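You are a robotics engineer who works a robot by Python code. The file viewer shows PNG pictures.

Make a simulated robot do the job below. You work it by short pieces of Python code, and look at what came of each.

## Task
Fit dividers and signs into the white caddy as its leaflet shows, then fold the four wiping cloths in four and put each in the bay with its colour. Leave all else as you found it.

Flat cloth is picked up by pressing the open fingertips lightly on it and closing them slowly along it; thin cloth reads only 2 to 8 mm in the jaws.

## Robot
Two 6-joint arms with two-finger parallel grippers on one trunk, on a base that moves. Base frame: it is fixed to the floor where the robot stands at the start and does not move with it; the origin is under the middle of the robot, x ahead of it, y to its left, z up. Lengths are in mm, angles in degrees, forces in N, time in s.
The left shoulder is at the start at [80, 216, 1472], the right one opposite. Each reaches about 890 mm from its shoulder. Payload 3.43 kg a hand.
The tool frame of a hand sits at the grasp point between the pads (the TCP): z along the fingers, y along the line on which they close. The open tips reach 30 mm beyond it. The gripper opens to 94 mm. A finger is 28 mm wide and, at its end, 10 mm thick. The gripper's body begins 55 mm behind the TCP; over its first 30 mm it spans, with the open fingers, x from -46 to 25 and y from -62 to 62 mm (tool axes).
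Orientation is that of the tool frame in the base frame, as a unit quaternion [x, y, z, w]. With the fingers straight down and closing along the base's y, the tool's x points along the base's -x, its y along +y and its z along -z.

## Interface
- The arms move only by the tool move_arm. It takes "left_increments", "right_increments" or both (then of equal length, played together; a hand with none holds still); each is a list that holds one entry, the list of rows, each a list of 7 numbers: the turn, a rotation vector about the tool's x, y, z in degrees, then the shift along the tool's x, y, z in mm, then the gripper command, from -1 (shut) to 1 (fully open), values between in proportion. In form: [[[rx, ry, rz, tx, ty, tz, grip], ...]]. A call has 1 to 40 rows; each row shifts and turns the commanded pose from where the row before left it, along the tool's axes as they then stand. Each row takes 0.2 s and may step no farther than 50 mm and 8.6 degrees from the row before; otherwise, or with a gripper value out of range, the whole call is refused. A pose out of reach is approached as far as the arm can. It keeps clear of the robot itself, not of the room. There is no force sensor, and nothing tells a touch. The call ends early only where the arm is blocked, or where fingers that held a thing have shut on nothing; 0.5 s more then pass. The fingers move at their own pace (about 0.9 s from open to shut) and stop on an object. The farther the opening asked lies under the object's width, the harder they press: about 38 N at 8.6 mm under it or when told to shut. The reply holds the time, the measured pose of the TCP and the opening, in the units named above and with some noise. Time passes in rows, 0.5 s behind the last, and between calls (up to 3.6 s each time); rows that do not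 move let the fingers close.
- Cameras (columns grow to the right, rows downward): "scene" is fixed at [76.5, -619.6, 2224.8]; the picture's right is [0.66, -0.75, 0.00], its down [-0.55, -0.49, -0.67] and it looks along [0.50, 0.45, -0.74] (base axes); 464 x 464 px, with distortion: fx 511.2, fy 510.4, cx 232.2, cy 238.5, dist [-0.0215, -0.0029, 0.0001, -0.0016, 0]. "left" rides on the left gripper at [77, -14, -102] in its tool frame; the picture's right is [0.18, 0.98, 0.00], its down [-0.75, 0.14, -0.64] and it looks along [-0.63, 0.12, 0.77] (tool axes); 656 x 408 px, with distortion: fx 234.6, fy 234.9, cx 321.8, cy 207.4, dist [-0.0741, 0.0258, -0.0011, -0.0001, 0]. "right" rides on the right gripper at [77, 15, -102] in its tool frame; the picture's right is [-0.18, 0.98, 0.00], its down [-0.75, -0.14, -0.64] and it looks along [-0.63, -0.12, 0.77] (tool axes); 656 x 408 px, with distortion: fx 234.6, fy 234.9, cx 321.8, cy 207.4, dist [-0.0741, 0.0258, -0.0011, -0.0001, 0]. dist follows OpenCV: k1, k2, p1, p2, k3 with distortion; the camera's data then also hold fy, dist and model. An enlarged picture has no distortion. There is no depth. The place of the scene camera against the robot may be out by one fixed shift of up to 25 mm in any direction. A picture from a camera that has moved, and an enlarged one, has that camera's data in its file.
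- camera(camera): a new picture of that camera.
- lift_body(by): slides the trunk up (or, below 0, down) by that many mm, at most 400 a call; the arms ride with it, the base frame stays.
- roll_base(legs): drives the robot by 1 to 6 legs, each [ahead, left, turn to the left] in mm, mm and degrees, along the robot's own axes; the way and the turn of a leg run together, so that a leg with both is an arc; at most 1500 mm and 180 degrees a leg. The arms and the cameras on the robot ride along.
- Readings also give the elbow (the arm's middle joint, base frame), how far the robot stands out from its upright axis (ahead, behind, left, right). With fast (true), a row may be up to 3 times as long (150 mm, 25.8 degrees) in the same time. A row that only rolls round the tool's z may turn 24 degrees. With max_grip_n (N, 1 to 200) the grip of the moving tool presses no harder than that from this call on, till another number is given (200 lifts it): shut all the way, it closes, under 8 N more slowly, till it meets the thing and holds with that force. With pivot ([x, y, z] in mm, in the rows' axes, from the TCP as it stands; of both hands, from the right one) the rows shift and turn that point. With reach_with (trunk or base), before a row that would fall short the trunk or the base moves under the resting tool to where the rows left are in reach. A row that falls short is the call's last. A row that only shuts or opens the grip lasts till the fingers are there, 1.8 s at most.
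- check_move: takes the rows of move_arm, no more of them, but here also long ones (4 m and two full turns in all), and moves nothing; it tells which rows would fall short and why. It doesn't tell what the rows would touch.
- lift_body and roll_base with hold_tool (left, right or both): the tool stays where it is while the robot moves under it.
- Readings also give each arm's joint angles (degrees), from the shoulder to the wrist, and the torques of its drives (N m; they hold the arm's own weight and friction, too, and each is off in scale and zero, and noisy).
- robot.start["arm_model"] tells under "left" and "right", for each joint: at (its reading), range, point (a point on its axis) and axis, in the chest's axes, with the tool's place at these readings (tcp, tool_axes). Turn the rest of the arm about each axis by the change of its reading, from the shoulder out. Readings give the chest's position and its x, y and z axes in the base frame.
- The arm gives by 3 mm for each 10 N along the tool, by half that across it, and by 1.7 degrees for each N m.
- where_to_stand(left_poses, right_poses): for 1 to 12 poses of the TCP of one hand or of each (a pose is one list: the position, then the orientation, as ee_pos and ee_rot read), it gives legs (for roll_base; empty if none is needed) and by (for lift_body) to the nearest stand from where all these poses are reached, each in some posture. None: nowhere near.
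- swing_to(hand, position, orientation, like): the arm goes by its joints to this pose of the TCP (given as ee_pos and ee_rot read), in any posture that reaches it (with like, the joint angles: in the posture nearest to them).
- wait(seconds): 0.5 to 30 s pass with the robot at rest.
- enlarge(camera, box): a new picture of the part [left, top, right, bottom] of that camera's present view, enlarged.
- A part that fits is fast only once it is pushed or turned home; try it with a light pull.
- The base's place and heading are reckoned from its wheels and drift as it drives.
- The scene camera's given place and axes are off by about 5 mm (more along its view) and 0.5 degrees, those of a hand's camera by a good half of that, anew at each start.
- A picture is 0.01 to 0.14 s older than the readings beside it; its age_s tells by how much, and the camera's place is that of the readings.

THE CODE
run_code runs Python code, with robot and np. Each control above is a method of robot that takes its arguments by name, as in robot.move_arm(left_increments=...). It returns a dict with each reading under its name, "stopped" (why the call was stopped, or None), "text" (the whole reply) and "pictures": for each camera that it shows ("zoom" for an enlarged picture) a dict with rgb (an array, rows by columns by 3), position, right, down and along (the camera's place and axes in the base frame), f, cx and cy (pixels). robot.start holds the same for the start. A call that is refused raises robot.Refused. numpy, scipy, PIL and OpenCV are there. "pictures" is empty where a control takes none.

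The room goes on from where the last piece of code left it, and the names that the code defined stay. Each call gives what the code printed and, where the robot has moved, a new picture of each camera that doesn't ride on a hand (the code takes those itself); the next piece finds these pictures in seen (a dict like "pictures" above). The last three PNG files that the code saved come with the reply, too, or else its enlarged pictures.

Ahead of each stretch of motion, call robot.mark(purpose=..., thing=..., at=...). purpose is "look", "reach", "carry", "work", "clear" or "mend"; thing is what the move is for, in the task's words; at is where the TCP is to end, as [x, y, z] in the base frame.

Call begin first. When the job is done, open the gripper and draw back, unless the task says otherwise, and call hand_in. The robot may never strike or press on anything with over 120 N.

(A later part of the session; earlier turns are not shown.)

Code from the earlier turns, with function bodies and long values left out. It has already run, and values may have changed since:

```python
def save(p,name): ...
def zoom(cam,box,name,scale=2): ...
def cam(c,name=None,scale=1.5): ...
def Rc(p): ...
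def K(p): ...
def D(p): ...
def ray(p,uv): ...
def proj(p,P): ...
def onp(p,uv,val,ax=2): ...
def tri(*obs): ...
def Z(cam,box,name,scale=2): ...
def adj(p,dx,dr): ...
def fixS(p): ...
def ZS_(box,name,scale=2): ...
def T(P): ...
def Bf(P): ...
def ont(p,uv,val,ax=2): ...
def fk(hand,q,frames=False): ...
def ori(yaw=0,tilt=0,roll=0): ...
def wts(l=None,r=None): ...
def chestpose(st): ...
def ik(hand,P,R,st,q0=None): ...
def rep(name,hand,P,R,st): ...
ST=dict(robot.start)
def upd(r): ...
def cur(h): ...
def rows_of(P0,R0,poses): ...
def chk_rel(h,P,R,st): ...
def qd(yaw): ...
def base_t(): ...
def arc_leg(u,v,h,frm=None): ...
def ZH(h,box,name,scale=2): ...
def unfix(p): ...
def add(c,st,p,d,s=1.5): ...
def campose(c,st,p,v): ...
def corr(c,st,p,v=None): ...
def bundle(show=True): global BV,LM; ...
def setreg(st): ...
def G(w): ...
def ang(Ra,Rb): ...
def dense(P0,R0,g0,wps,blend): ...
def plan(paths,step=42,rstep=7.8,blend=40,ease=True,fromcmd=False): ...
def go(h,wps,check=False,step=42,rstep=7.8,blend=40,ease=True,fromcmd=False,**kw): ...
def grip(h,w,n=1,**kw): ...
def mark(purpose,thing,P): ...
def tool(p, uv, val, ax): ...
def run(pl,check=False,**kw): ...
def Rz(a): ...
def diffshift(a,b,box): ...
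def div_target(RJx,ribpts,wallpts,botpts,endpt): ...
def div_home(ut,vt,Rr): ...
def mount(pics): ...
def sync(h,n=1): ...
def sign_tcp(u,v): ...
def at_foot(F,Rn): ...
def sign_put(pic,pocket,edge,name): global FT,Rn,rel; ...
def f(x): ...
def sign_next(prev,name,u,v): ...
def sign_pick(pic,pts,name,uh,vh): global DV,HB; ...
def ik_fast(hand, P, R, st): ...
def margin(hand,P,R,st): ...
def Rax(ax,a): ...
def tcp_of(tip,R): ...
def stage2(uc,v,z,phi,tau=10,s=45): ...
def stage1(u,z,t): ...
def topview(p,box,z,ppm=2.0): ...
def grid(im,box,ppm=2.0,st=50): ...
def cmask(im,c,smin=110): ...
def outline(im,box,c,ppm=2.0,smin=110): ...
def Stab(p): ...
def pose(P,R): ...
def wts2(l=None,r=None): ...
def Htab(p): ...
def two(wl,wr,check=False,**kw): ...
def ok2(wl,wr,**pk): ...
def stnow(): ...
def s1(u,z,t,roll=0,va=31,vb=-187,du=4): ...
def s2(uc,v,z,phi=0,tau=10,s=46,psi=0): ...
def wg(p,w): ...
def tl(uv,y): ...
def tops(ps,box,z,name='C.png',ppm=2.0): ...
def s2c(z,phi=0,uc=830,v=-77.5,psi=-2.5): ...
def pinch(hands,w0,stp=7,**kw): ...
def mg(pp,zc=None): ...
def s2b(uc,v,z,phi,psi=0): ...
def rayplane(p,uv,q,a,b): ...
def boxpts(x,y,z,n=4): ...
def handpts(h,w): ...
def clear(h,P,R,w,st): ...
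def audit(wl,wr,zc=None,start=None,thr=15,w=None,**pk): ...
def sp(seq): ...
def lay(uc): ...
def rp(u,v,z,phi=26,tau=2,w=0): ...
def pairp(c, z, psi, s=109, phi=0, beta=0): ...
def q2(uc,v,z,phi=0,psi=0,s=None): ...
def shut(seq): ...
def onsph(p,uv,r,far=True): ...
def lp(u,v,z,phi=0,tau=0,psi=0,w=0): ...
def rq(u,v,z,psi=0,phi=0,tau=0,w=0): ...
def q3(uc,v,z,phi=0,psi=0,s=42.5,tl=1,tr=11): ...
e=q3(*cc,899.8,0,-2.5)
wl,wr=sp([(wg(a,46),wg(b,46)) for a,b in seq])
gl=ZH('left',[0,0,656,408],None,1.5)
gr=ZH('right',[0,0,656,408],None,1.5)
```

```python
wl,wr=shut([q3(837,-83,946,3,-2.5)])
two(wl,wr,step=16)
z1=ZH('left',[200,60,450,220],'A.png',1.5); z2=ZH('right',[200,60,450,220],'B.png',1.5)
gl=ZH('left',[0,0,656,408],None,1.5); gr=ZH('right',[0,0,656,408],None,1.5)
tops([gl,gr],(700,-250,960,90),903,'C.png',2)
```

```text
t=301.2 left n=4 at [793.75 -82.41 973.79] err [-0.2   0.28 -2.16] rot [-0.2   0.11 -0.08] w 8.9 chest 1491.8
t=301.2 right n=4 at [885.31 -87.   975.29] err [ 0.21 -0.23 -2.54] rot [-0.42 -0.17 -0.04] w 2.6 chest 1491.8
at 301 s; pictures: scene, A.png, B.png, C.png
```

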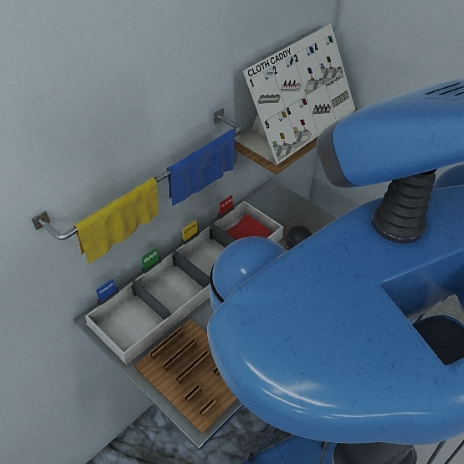

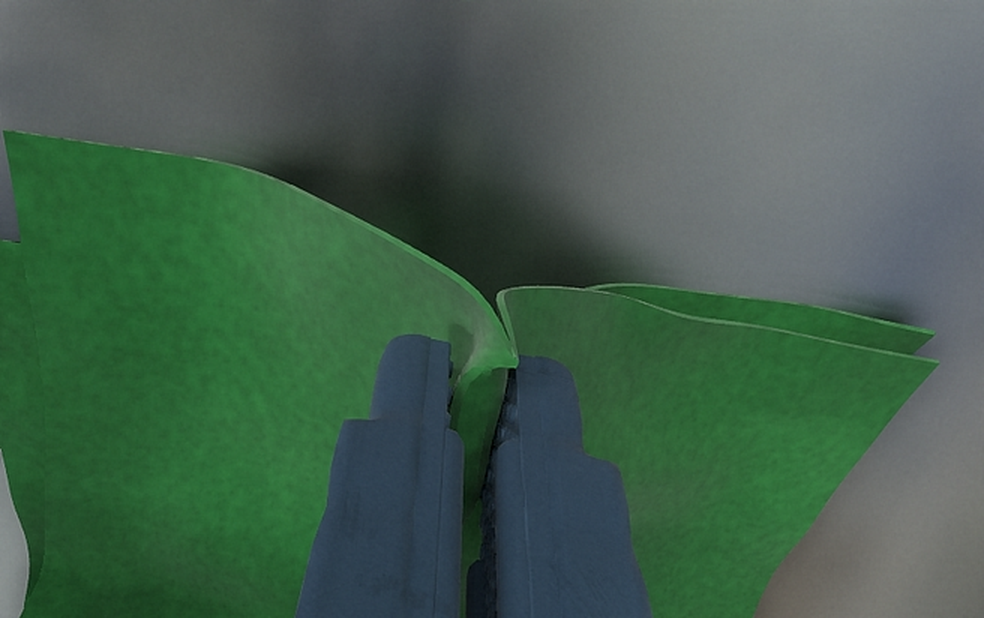

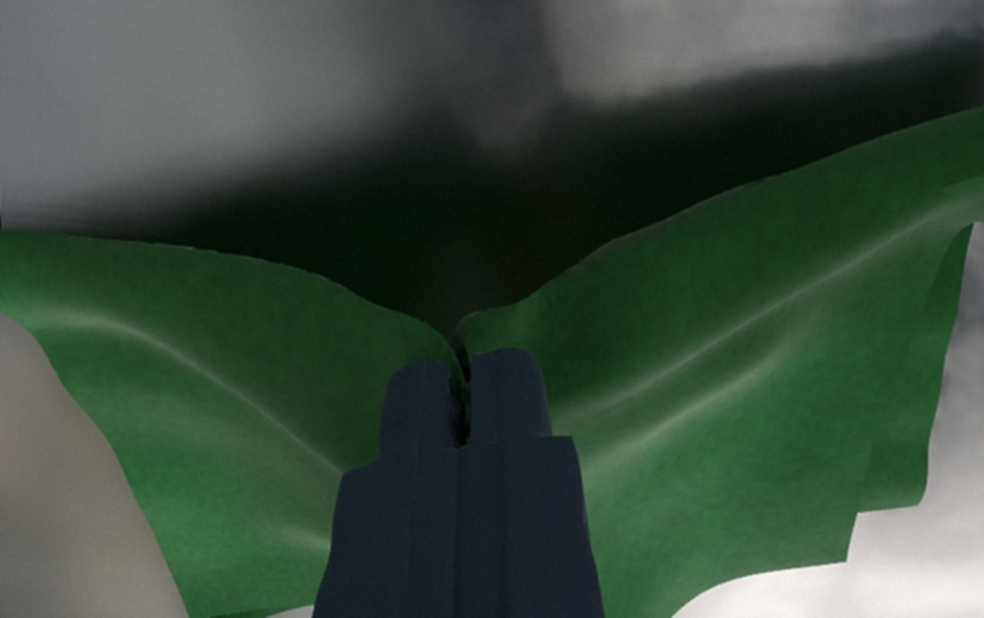

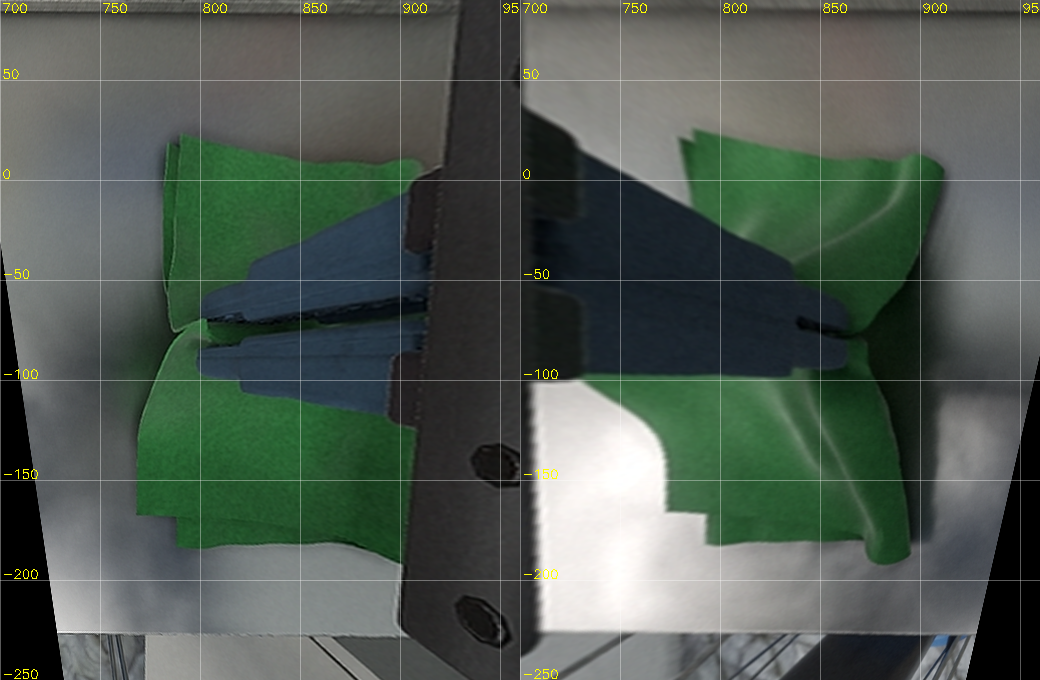

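```python
wl,wr=shut([q3(830,-76,1000,12,-2.5),q3(812,-60,1050,21,-2.5)])
res=audit(wl,wr)
mark('carry','green cloth',wr[-1][0])
two(wl,wr,step=20)
z1=ZH('left',[170,40,420,240],'A.png',1.5); z2=ZH('right',[230,40,480,240],'B.png',1.5)
```

```text
joint margin 6 hand gap 15 {}
t=303.1 left n=7 at [ 768.12  -69.24 1076.89] err [-0.43 -0.38 -1.11] rot [ 0.05  0.06 -0.12] w 8.9 chest 1491.8
t=303.1 right n=7 at [ 859.39  -73.95 1080.19] err [-0.29 -0.43  0.43] rot [ 0.03  0.19 -0.01] w 2.6 chest 1491.8
at 304 s; pictures: scene, A.png, B.png
```

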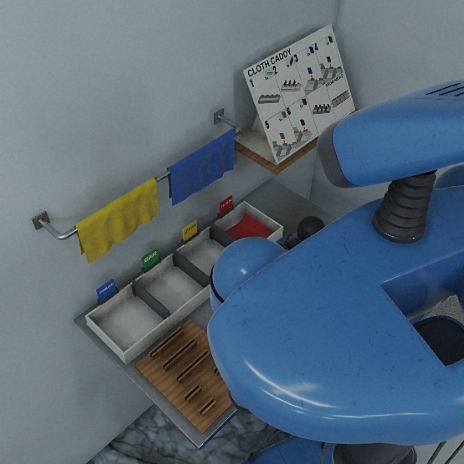

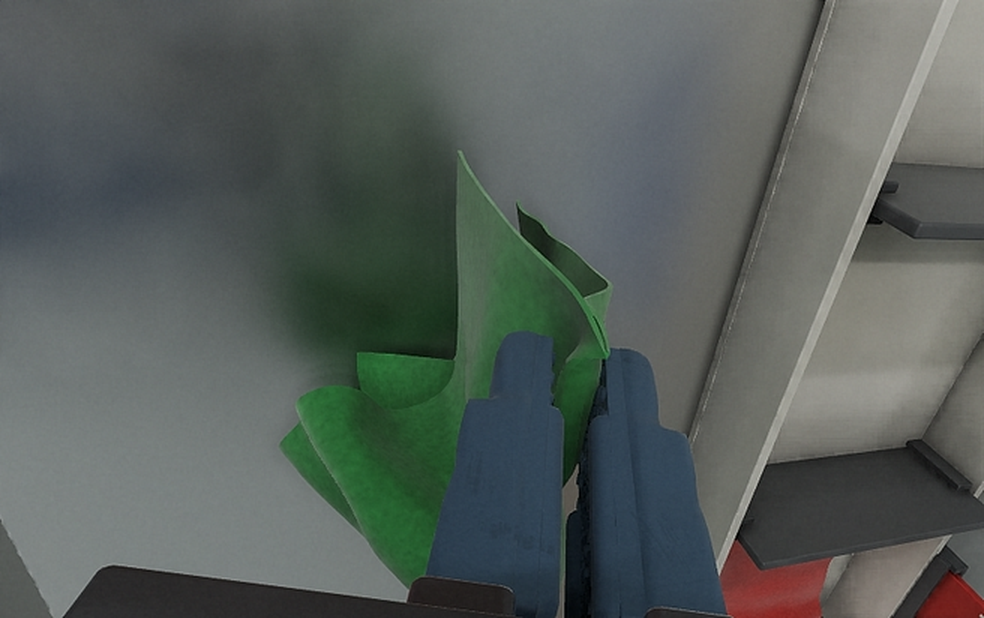

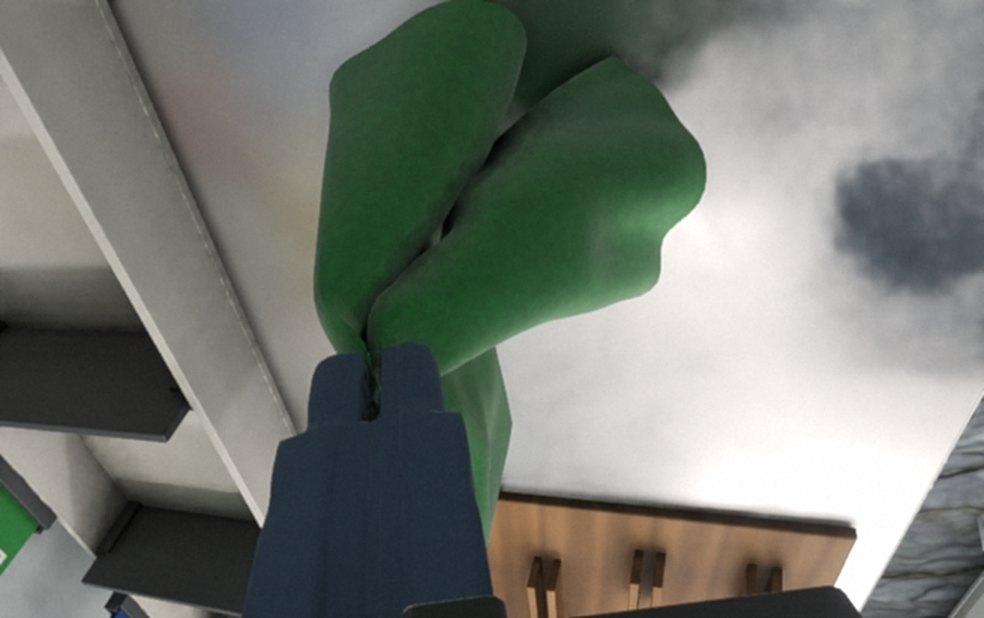

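```python
gl=ZH('left',[0,0,656,408],'A.png',1.5); gr=ZH('right',[0,0,656,408],'B.png',1.5)
L=Htab(z1);Rr=Htab(z2); print(L['position'],Rr['position'])
A=cur('right')[0]+cur('right')[1]@[0,0,25]; print('apex',A)
for n,uv in [('inner corner',(358,353)),('near lobe',(298,405)),('near lobe2',(280,443))]:
    print(n,[onp(L,uv,z) for z in (902,920,940,960)])
for n,uv in [('far tube end',(480,0)),('far kink',(330,75)),('near end a',(612,57)),('near end b',(705,175)),('near end c',(658,285))]:
    print(n,[onsph(Rr,uv,r) for r in (105,118,135)])
print(tri((L,(280,443)),(Rr,(705,175))),tri((L,(298,405)),(Rr,(658,285))))
```

```text
[ 688.  -113.9 1166.1] [ 950.9 -122.1 1152.5]
apex [ 854.9  -64.9 1057.3]
inner corner [array([838.6, -87.6, 902. ]), array([828.3, -89.4, 920. ]), array([816.9, -91.4, 940. ]), array([805.5, -93.4, 960. ])]
near lobe [array([ 861.4, -113.2,  902. ]), array([ 849.6, -113.3,  920. ]), array([ 836.5, -113.3,  940. ]), array([ 823.3, -113.4,  960. ])]
near lobe2 [array([ 879.9, -122.6,  902. ]), array([ 866.9, -122. ,  920. ]), array([ 852.3, -121.3,  940. ]), array([ 837.8, -120.7,  960. ])]
far tube end [array([899.3, -68. , 962.2]), array([895. , -63.5, 946.3]), array([889.8, -58. , 927.1])]
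far kink [array([889.2, -26.6, 965.7]), array([884.8, -19.8, 952.4]), array([879.3, -11.3, 935.8])]
near end a [array([883.8, -98.1, 961.9]), array([878.1, -96. , 945.9]), array([871.3, -93.6, 926.4])]
near end b [array([ 857.7, -121.5,  968.9]), array([ 850.1, -121.5,  953.8]), array([ 840.8, -121.4,  935.5])]
near end c [array([ 826.3, -112.7,  968.3]), array([ 817.8, -112. ,  955.7]), array([ 807.1, -111.2,  939.8])]
(array([ 846.9, -121.3,  947.5]), [0.2, 0.2]) (array([ 822.1, -112.9,  962. ]), [0.5, 0.5])
at 304 s; pictures: A.png, B.png
```

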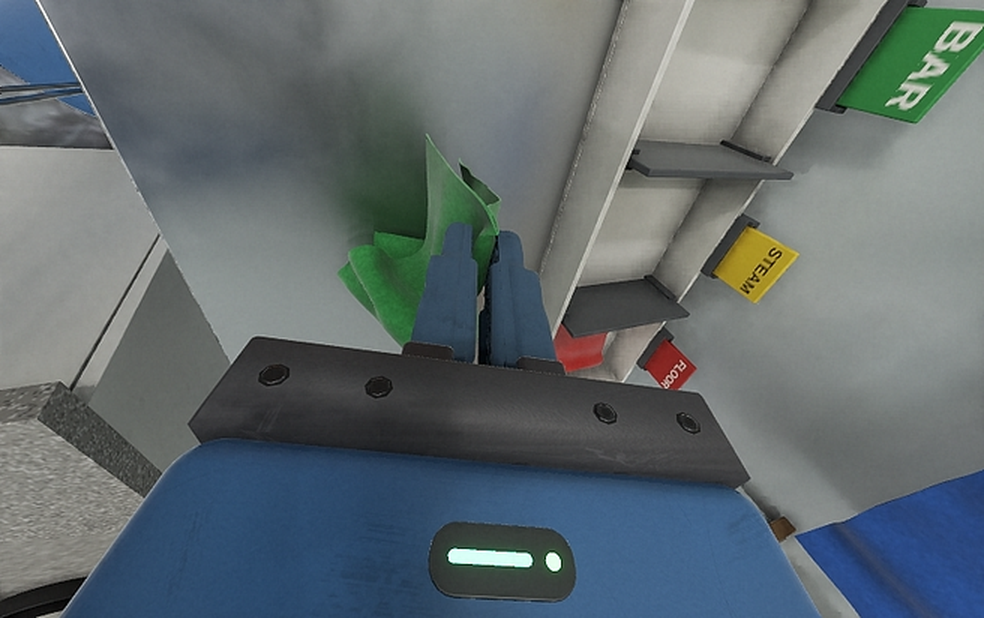

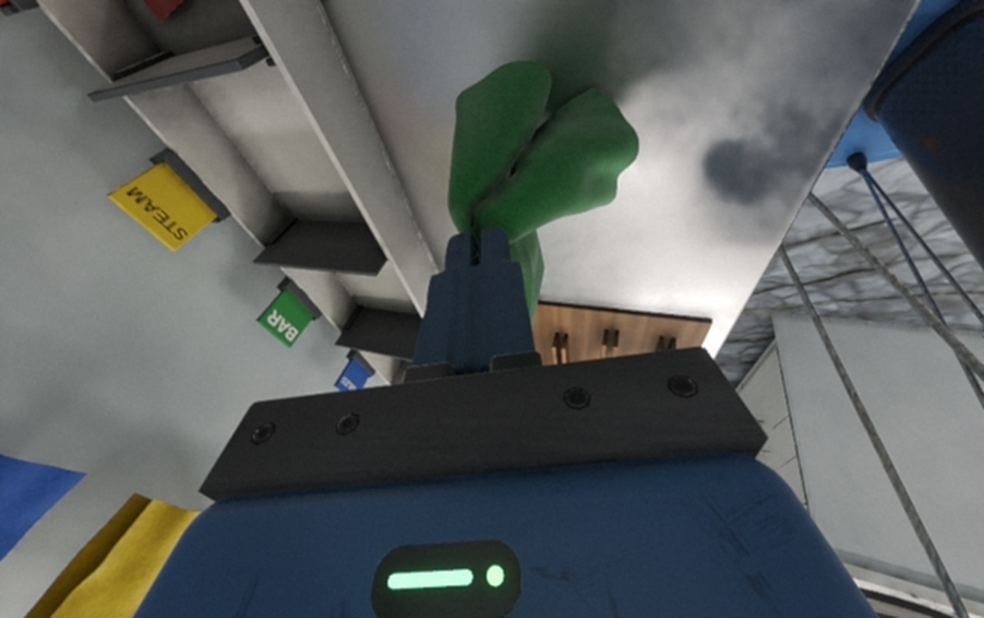

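```python
import time
st=(*base_t(),ST['chest position'][2])
for u in (740,800):
  for v in (-70,-30):
    print(u,v,[(ph,ta,round(margin('left',*lp(u,v,1190,ph,ta)[:2],st))) for ph in (35,50,65) for ta in (0,20)])
print([(u,ta,round(margin('left',*lp(u,-75,925,5,ta)[:2],st))) for u in (980,1030) for ta in (-15,0,15)])
```

```text
740 -70 [(35, 0, -10), (35, 20, -5), (50, 0, 3), (50, 20, -4), (65, 0, 11), (65, 20, 1)]
740 -30 [(35, 0, -7), (35, 20, -1), (50, 0, 8), (50, 20, -1), (65, 0, 12), (65, 20, 3)]
800 -70 [(35, 0, -9), (35, 20, 4), (50, 0, 3), (50, 20, 5), (65, 0, 14), (65, 20, 9)]
800 -30 [(35, 0, -6), (35, 20, 7), (50, 0, 7), (50, 20, 7), (65, 0, 19), (65, 20, 11)]
[(980, -15, -99), (980, 0, 21), (980, 15, 37), (1030, -15, -99), (1030, 0, 1), (1030, 15, 23)]
at 304 s; pictures: none, as the robot has not moved
```

```python
wl=[lp(762,-52,1085,32,2),lp(755,-40,1145,45,2),lp(752,-32,1192,54,2)]
wr=[rp(885,-65,1062,22,12,36),rp(930,-70,1066,22,20,36),rp(950,-70,1060,22,28,36)]
res=audit(wl,wr)
if not res and ok2(wl,wr,step=28):
    mark('mend','green cloth (let it hang out)',wl[-1][0])
    grip('right',36)
    two(wl,wr,step=28)
    z1=ZH('left',[60,10,380,230],'A.png',1.5); z2=ZH('right',[200,60,480,260],'B.png',1.5); zs=ZS_([180,220,260,300],'C.png',2)
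```

```text
joint margin 5 hand gap 16 {}
6 every row is in reach
t=304.4 right w 36.6 [ 859.5  -73.6 1079.8] None
t=306.1 left n=6 at [ 750.14  -56.77 1210.19] err [-0.82 -0.51  0.57] rot [-0.17 -0.07  0.01] w 8.9 chest 1491.8
t=306.1 right n=6 at [ 964.68  -80.52 1085.49] err [ 0.6  -0.6   0.93] rot [ 0.28 -0.2   0.24] w 36.6 chest 1491.8
at 307 s; pictures: scene, A.png, B.png, C.png
```

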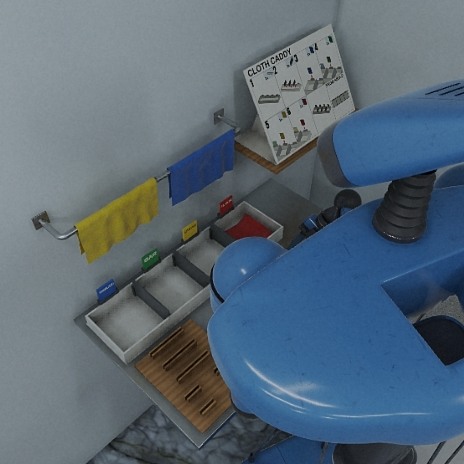

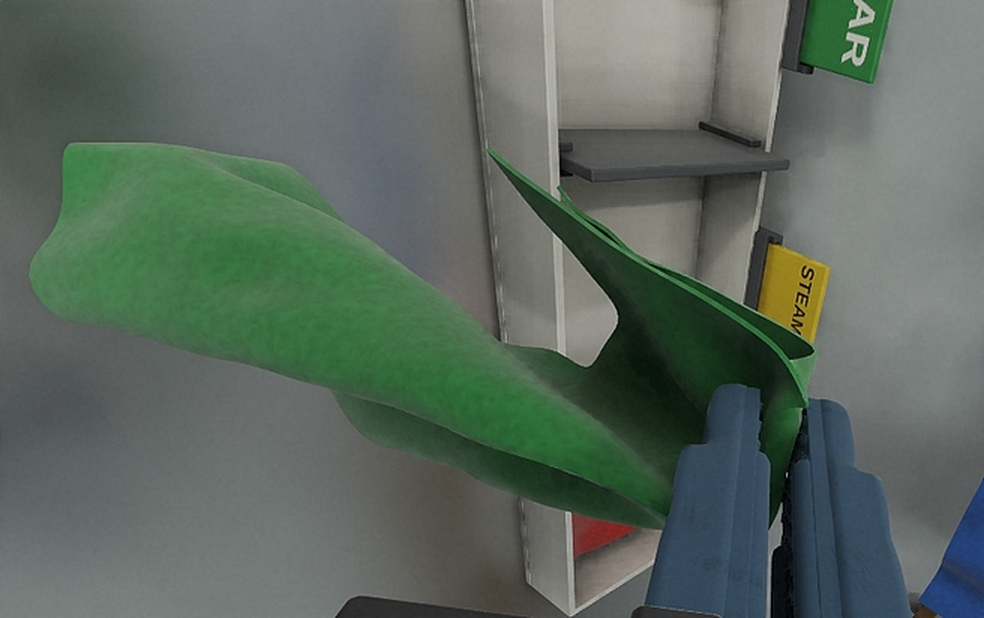

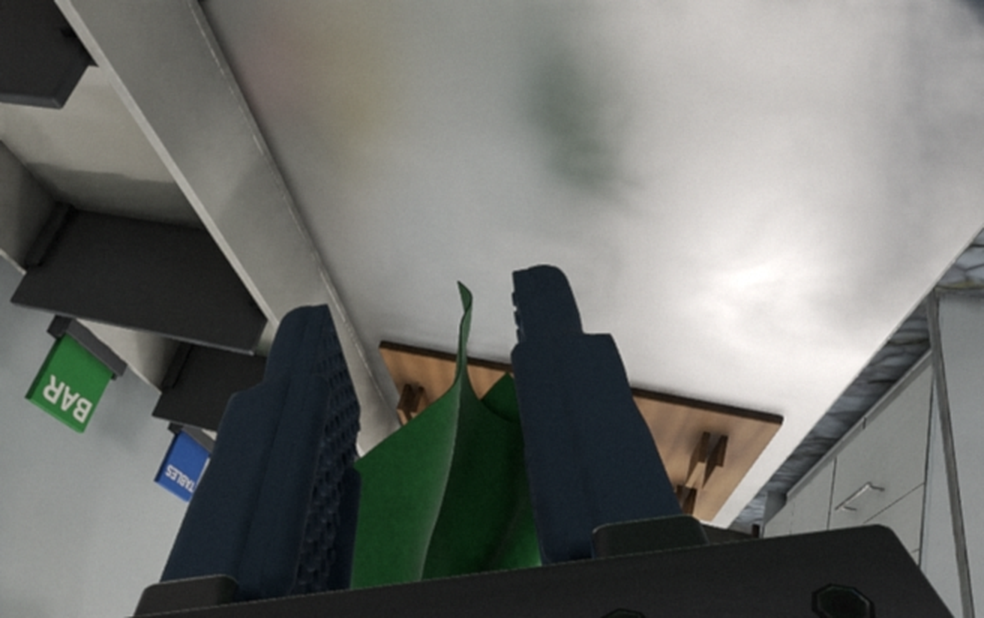

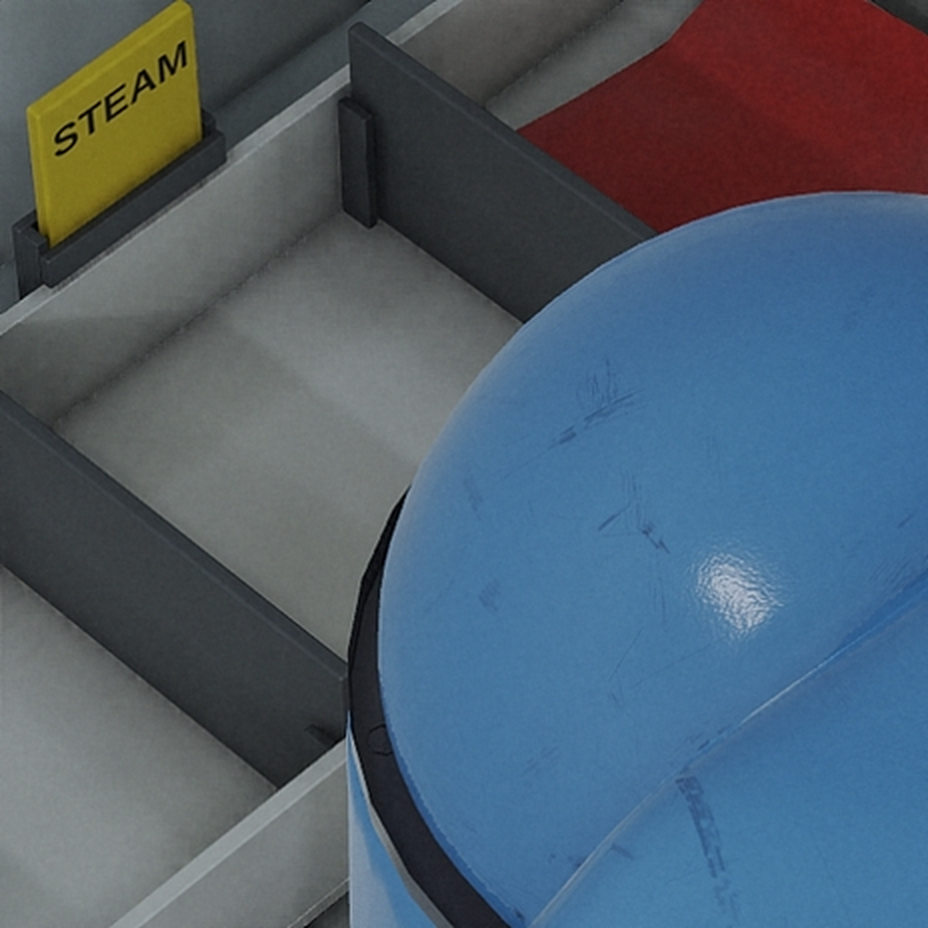

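```python
gl=ZH('left',[0,0,656,408],'A.png',1.5); z3=ZH('right',[290,160,400,255],'B.png',1.5)
L=Htab(z1);Rr=Htab(z2); Lc=cur('left'); A=Lc[0]+Lc[1]@[-12,0,25]; print(A,L['position'],Rr['position'])
for uv in [(459,282),(470,300),(462,375),(360,460),(512,373)]:
    print('R',uv,[onsph(Rr,uv,r,False) for r in (215,235,250)],[onsph(Rr,uv,r) for r in (215,235,250)])
for uv in [(66,143),(30,275),(160,145),(290,165),(335,395),(370,440)]:
    print('L',uv,[onsph(L,uv,r) for r in (180,215,235,250)])
for a in [(66,143),(30,275),(290,165),(370,440),(335,395)]:
    for b in [(459,282),(360,460),(512,373)]: print(a,b,tri((L,a),(Rr,b)))
```

```text
[ 763.   -36.9 1195.7] [ 669.8 -145.  1258.2] [1078.6 -113.8 1128.8]
R (459, 282) [array([nan, nan, nan]), array([ 923.2,  -63. , 1025.7]), array([ 964.6,  -76.5, 1053.2])] [array([nan, nan, nan]), array([850.9, -39.3, 977.8]), array([809.5, -25.8, 950.3])]
R (470, 300) [array([nan, nan, nan]), array([ 932.9,  -70.4, 1036.8]), array([ 967.5,  -80.7, 1058.7])] [array([nan, nan, nan]), array([826. , -38.5, 969.3]), array([791.5, -28.2, 947.5])]
R (462, 375) [array([ 917.6,  -70.2, 1050. ]), array([ 955.9,  -80.5, 1068.8]), array([ 979. ,  -86.8, 1080.1])] [array([777.1, -32.1, 981.2]), array([738.8, -21.7, 962.5]), array([715.7, -15.5, 951.2])]
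R (360, 460) [array([ 947.6,  -62.9, 1088.5]), array([ 972.9,  -72.7, 1096.3]), array([ 990.7,  -79.6, 1101.8])] [array([ 688.1,   38. , 1008.6]), array([ 662.7,   47.8, 1000.8]), array([644.9,  54.8, 995.3])]
R (512, 373) [array([ 905. ,  -80.4, 1040.3]), array([ 950. ,  -89.1, 1063.2]), array([ 974.9,  -93.9, 1075.9])] [array([795.5, -59.4, 984.4]), array([750.6, -50.7, 961.4]), array([725.6, -45.9, 948.7])]
L (66, 143) [array([ 726.8, -102. , 1031.9]), array([737.3, -94.1, 990. ]), array([742.9, -89.8, 967.6]), array([747.1, -86.7, 951.2])]
L (30, 275) [array([ 752. , -120.1, 1036.5]), array([ 767.1, -115.5,  995.6]), array([ 775.2, -113.1,  973.7]), array([ 781.1, -111.3,  957.7])]
L (160, 145) [array([ 729.2,  -83.3, 1025.1]), array([739.4, -72.6, 985. ]), array([744.9, -66.9, 963.3]), array([749. , -62.7, 947.4])]
L (290, 165) [array([ 736.6,  -52.4, 1018.3]), array([746.9, -38.1, 981.3]), array([752.6, -30.2, 961. ]), array([756.7, -24.5, 946.1])]
L (335, 395) [array([ 808.5,  -61.2, 1023.2]), array([827.5, -49.7, 991. ]), array([838.1, -43.3, 973.1]), array([845.9, -38.6, 959.9])]
L (370, 440) [array([ 827. ,  -56.1, 1028.5]), array([847.7, -44.4, 998.2]), array([859.3, -37.8, 981.3]), array([867.9, -33. , 968.8])]
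(66, 143) (459, 282) (array([763.6, -45.6, 915.9]), [34.3, 34.3])
(66, 143) (360, 460) (array([ 749.7,  -44.5, 1018.5]), [56.5, 56.5])
(66, 143) (512, 373) (array([748.1, -68.8, 957.1]), [18.7, 18.7])
(30, 275) (459, 282) (array([798.7, -66.8, 940.9]), [43.3, 43.3])
(30, 275) (360, 460) (array([ 777.8,  -60.8, 1028.7]), [61.2, 61.2])
(30, 275) (512, 373) (array([779.9, -84.8, 973.7]), [28.3, 28.3])
(290, 165) (459, 282) (array([764.3, -12.6, 919.8]), [1.6, 1.6])
(290, 165) (360, 460) (array([ 748.2,  -17.3, 1016.1]), [32.8, 32.8])
(290, 165) (512, 373) (array([750.6, -41.9, 964.9]), [9.5, 9.5])
(370, 440) (459, 282) (array([857.7, -40.1, 982.9]), [1.6, 1.6])
(370, 440) (360, 460) (array([ 828.8,  -38. , 1042.7]), [22.6, 22.6])
(370, 440) (512, 373) (array([ 837.8,  -58.7, 1009.4]), [9.4, 9.4])
(335, 395) (459, 282) (array([840.8, -38.9, 970. ]), [3.1, 3.1])
(335, 395) (360, 460) (array([ 813.4,  -37.3, 1036.8]), [27.8, 27.8])
(335, 395) (512, 373) (array([821.3, -58.9, 999.5]), [5.8, 5.8])
at 309 s; pictures: A.png, B.png
```

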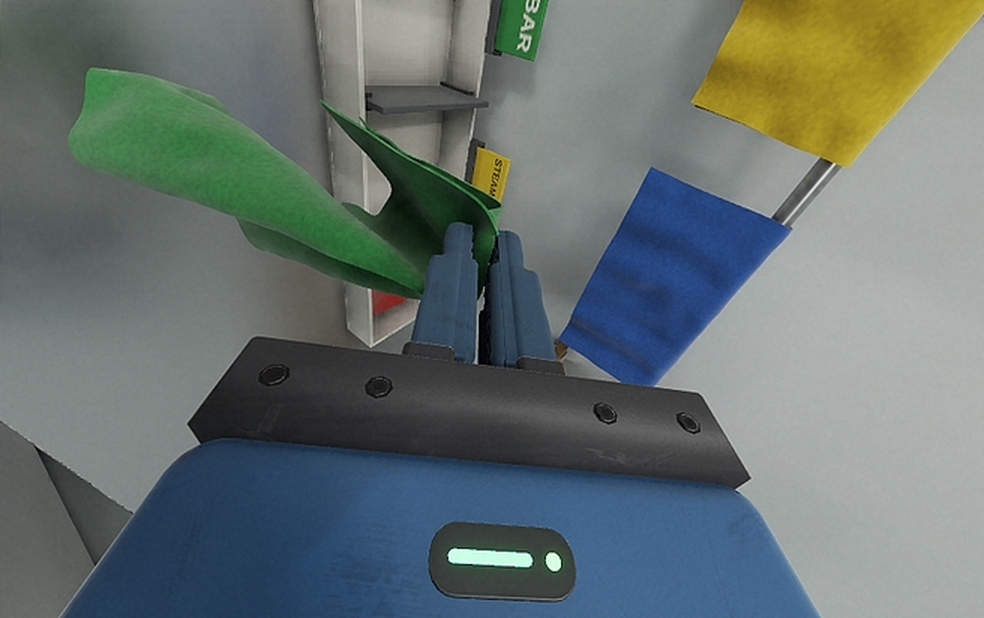

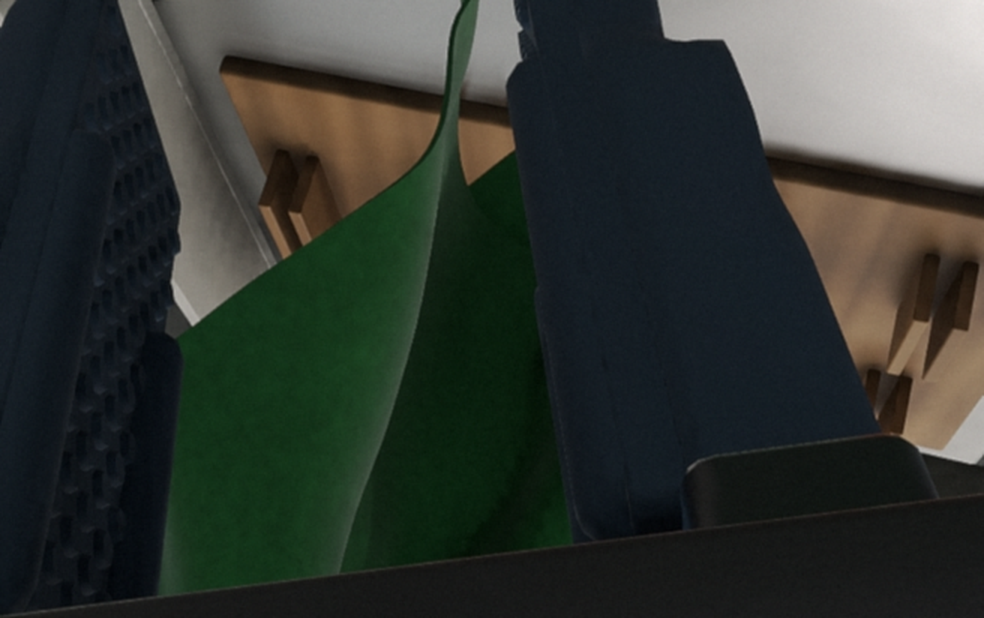

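```python
wl=[lp(760,-36,1140,48,3),lp(815,-50,1085,36,6),lp(900,-66,1005,22,8),lp(985,-78,935,8,10)]
wr=[rp(975,-70,1056,22,24,36),rp(1020,-72,1045,20,16,36),rp(1090,-76,1025,16,10,36),rp(1160,-80,1005,12,6,36)]
res=audit(wl,wr)
if not res and ok2(wl,wr,step=22):
    mark('mend','green cloth (trail it onto the table)',wl[-1][0])
    two(wl,wr,step=22)
    sync('left');sync('right')
    gl=ZH('left',[0,0,656,408],'A.png',1.5); gr=ZH('right',[0,0,656,408],'B.png',1.5)
    tops([gl,gr],(700,-240,1040,100),902,'C.png',1.8)
```

```text
joint margin 5 hand gap 96 {}
17 every row is in reach
t=312.9 left n=17 at [978.96 -81.57 964.09] err [-0.83  0.54 -0.16] rot [ 0.33 -0.26  0.03] w 8.9 chest 1491.8
t=312.9 right n=17 at [1162.36  -86.33 1033.59] err [-0.77 -0.13 -0.59] rot [ 0.01  0.01 -0.39] w 36.6 chest 1491.8
at 313 s; pictures: scene, A.png, B.png, C.png
```

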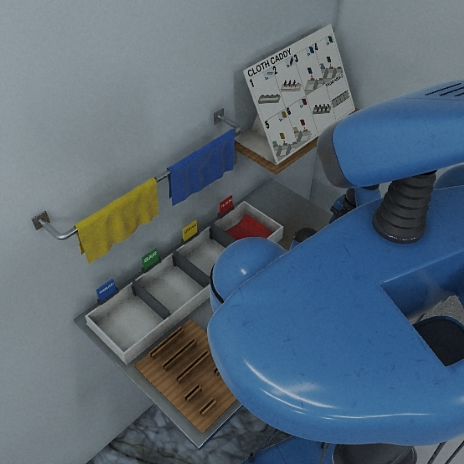

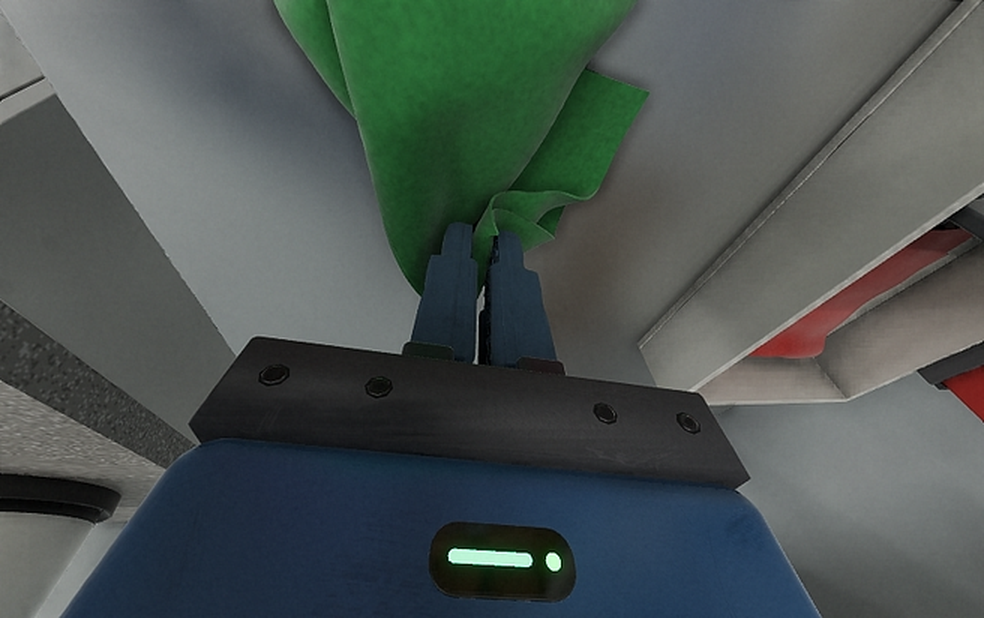

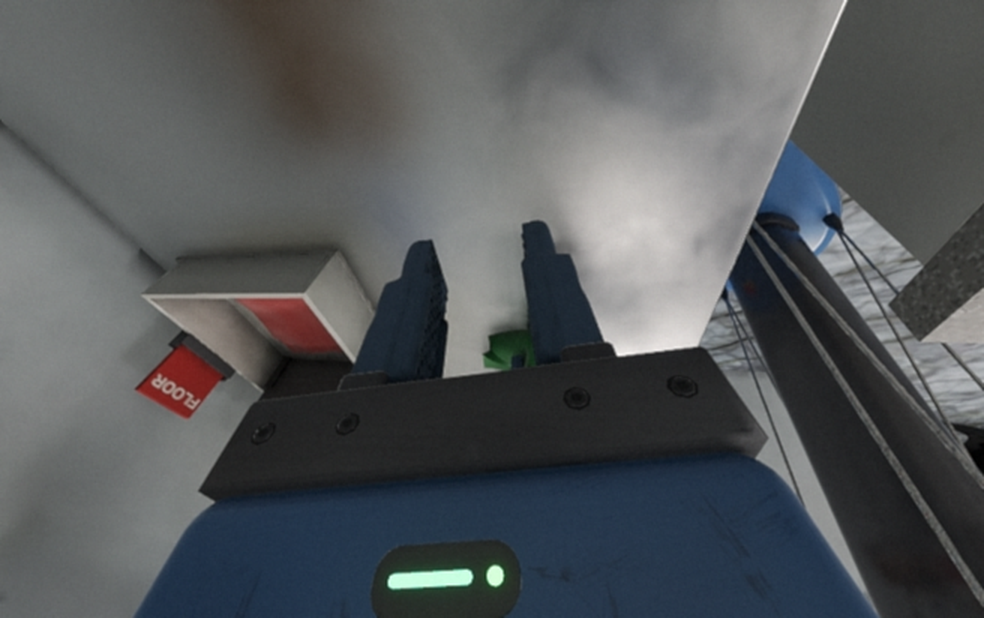

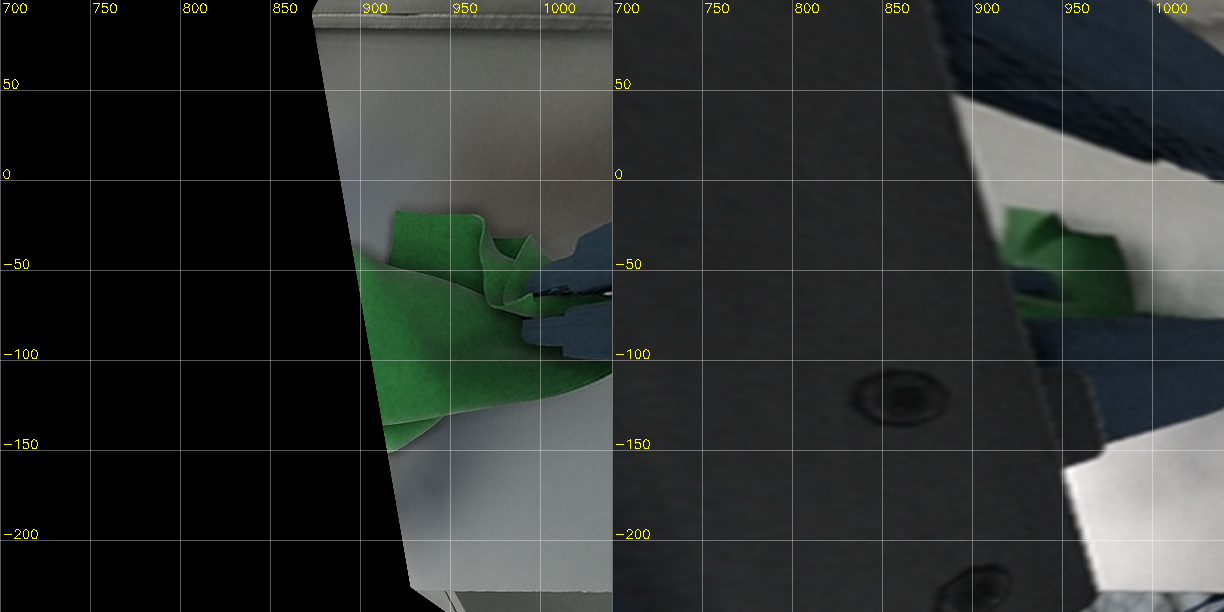

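```python
z1=ZH('left',[290,30,450,180],'C.png',1.5)
wl=[lp(985,-78,975,8,8,w=30),lp(900,-75,1010,10,8,w=34),lp(790,-70,1020,12,8,w=36)]
wr=[rp(1140,-80,1005,12,6,36),rp(1070,-80,1008,12,6,36),rp(985,-78,1010,12,8,36)]
res=audit(wl,wr)
if not res and ok2(wl,wr,step=36):
    mark('mend','green cloth (go to its corners)',wl[-1][0])
    grip('left',30)
    two(wl,wr,step=36)
    sync('left');sync('right')
    gl=ZH('left',[0,0,656,408],'A.png',1.5); gr=ZH('right',[0,0,656,408],'B.png',1.5)
    tops([gl,gr],(700,-240,1040,100),902,'D.png',1.8)
```

```text
joint margin 8 hand gap 83 {}
8 every row is in reach
t=313.7 left w 30.0 [979.7 -80.9 964.4] None
t=316.0 left n=8 at [ 786.41  -76.19 1047.89] err [ 0.58 -0.01 -1.17] rot [-0.06 -0.12  0.14] w 37.0 chest 1491.8
t=316.0 right n=8 at [ 989.62  -84.41 1038.79] err [ 0.45 -0.24 -0.27] rot [-0.01  0.05 -0.02] w 36.6 chest 1491.8
at 316 s; pictures: scene, A.png, B.png, D.png
```

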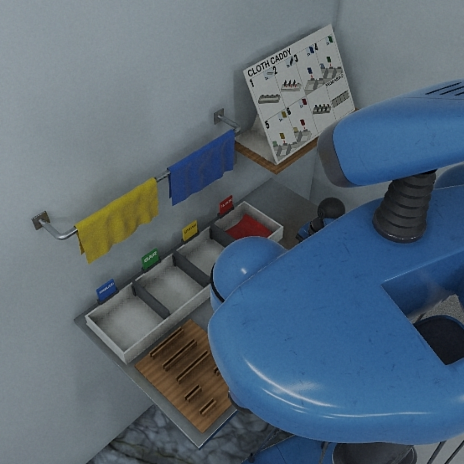

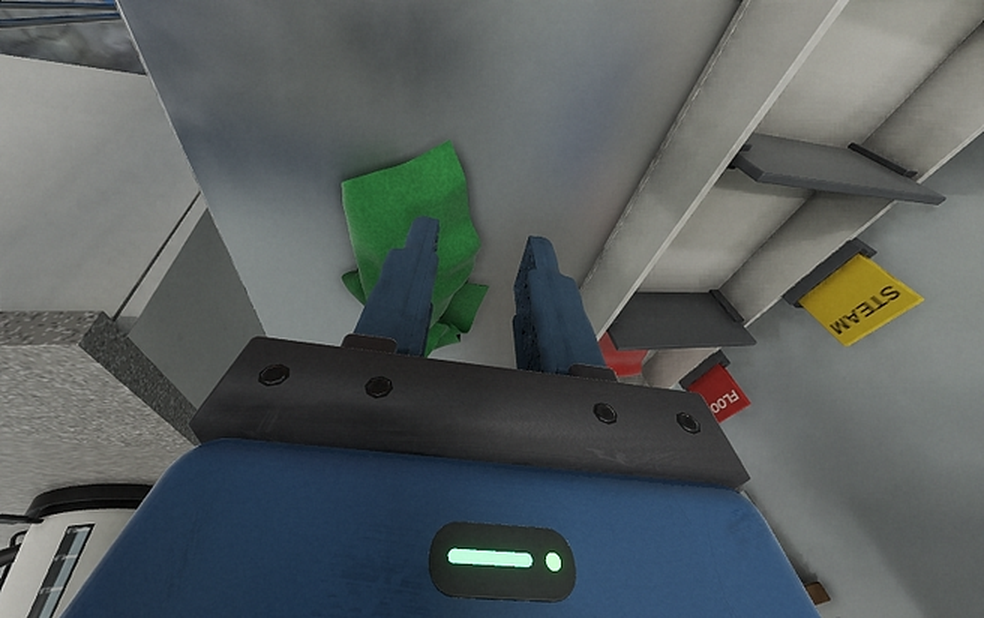

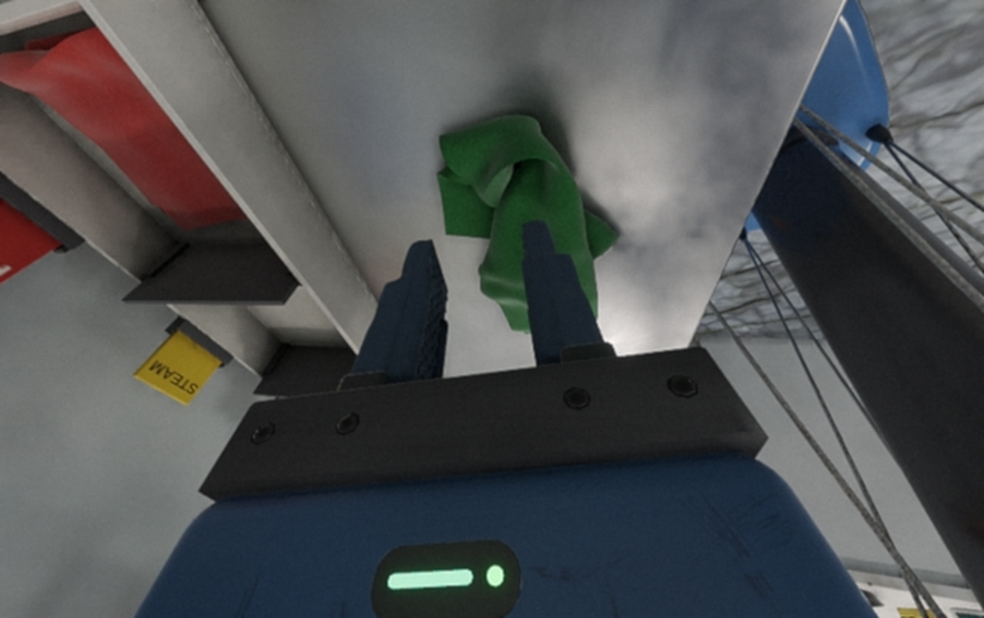

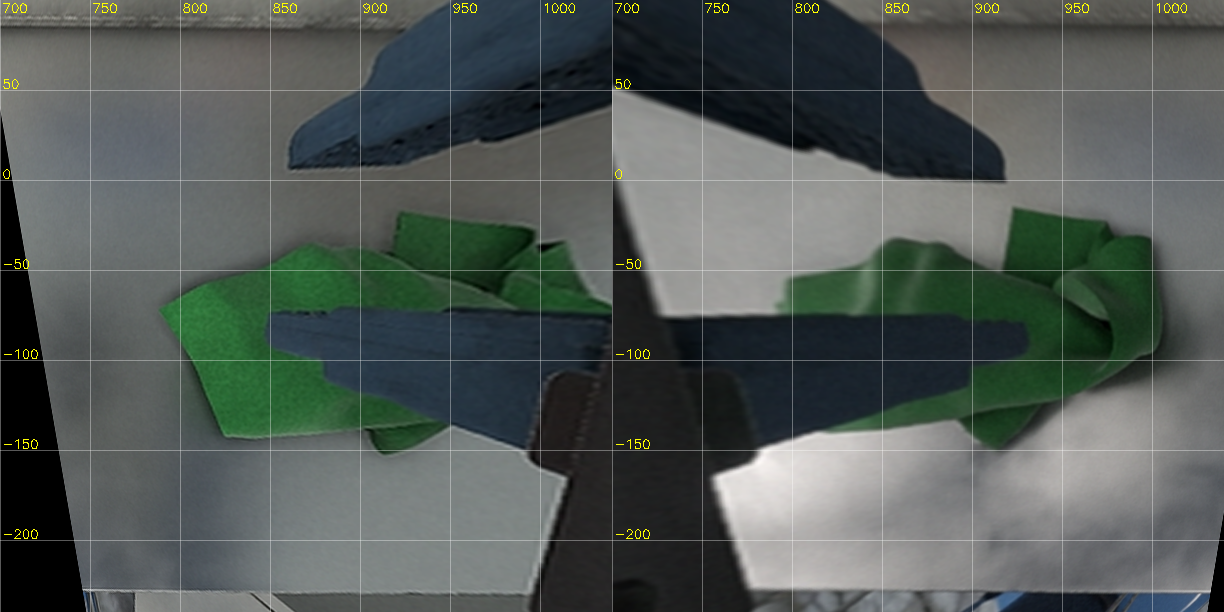

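```python
z1=ZH('left',[205,80,345,245],'A.png',1.5); z2=ZH('right',[275,65,425,230],'B.png',1.5); z3=ZH('left',[215,85,330,165],'C.png',1.5)
```

```text
at 316 s; pictures: A.png, B.png, C.png
```

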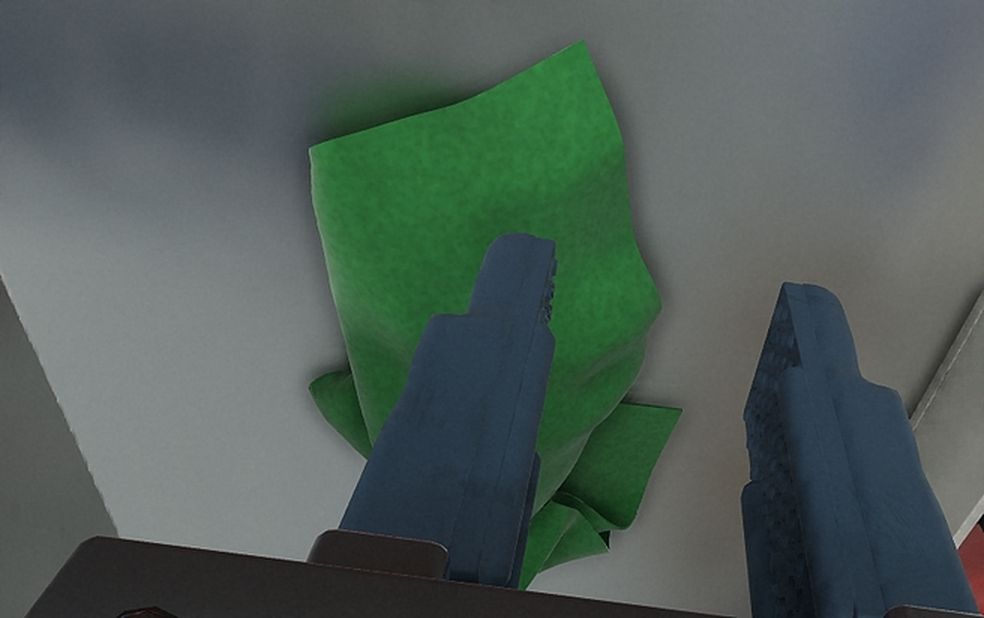

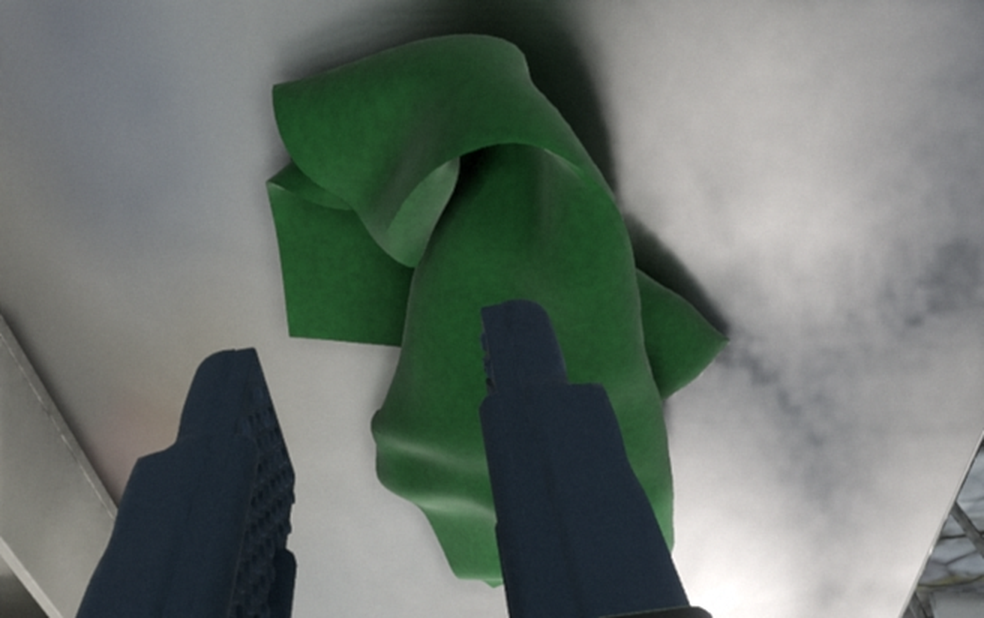

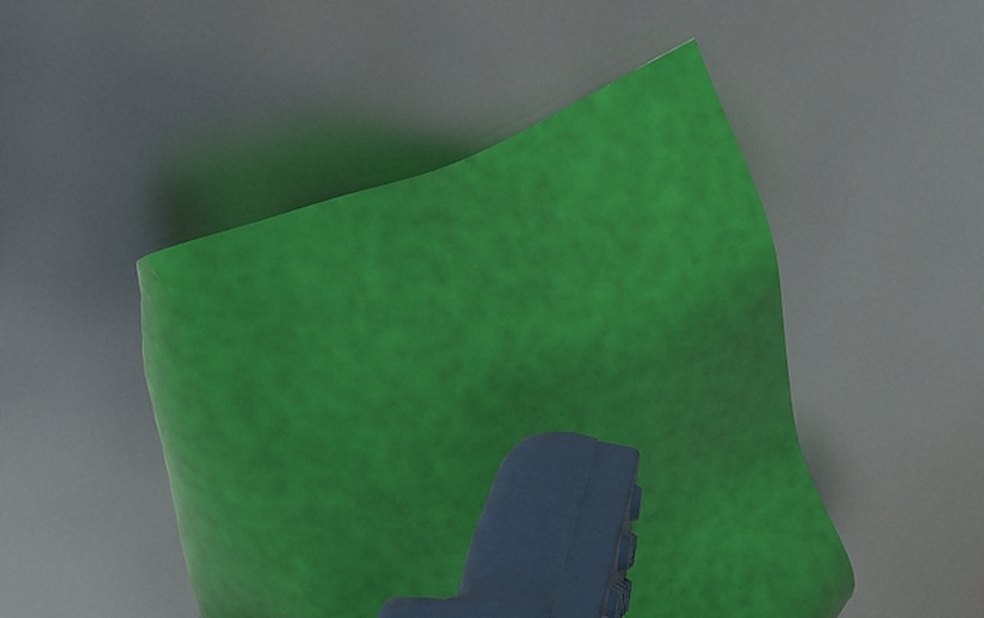

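```python
L=Htab(z3);Rr=Htab(z2)
print(onp(L,(693,40),902),onp(L,(770,230),902),onp(L,(480,153),902),'|',onp(Rr,(290,336),902),onp(Rr,(268,183),908),onp(Rr,(400,346),902),onp(Rr,(412,267),915), tri((Htab(z1),(683,408)),(Rr,(290,336))))
def c1(z,w=26): return lp(810,-82,z,0,0,32,w)
def c2(z,w=28): return rq(942,-30,z,-95,0,0,w)
wl=[c1(950),c1(912)]; wr=[c2(955),c2(916)]
res=audit(wl,wr)
if all(k[1]=='table' for k in res) and ok2(wl,wr,step=30):
    mark('mend','green cloth (pinch two corners)',c2(899)[0])
    two(wl,wr,step=30,blend=30)
    sync('left');sync('right')
    z1=ZH('left',[190,70,450,250],'A.png',1.5); z2=ZH('right',[190,70,450,250],'B.png',1.5)
```

```text
[788.4 -71.8 902. ] [812.7 -58.1 902. ] [806.  -98.1 902. ] | [922.5 -15.6 902. ] [977.  -26.2 908. ] [916.6 -51.7 902. ] [952.6 -63.7 915. ] (array([922.3, -16. , 901.6]), [0.6, 0.6])
joint margin 8 hand gap 32 {('left', 'table'): (12, 2.0)}
15 every row is in reach
t=319.4 left n=15 at [809.52 -81.58 942.09] err [-0.48  0.42  0.09] rot [ 0.03 -0.11 -0.27] w 27.0 chest 1491.8
t=319.4 right n=15 at [942.29 -29.93 946.29] err [0.29 0.07 0.29] rot [-0.24 -0.08  0.15] w 27.4 chest 1491.8
at 319 s; pictures: scene, A.png, B.png
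```

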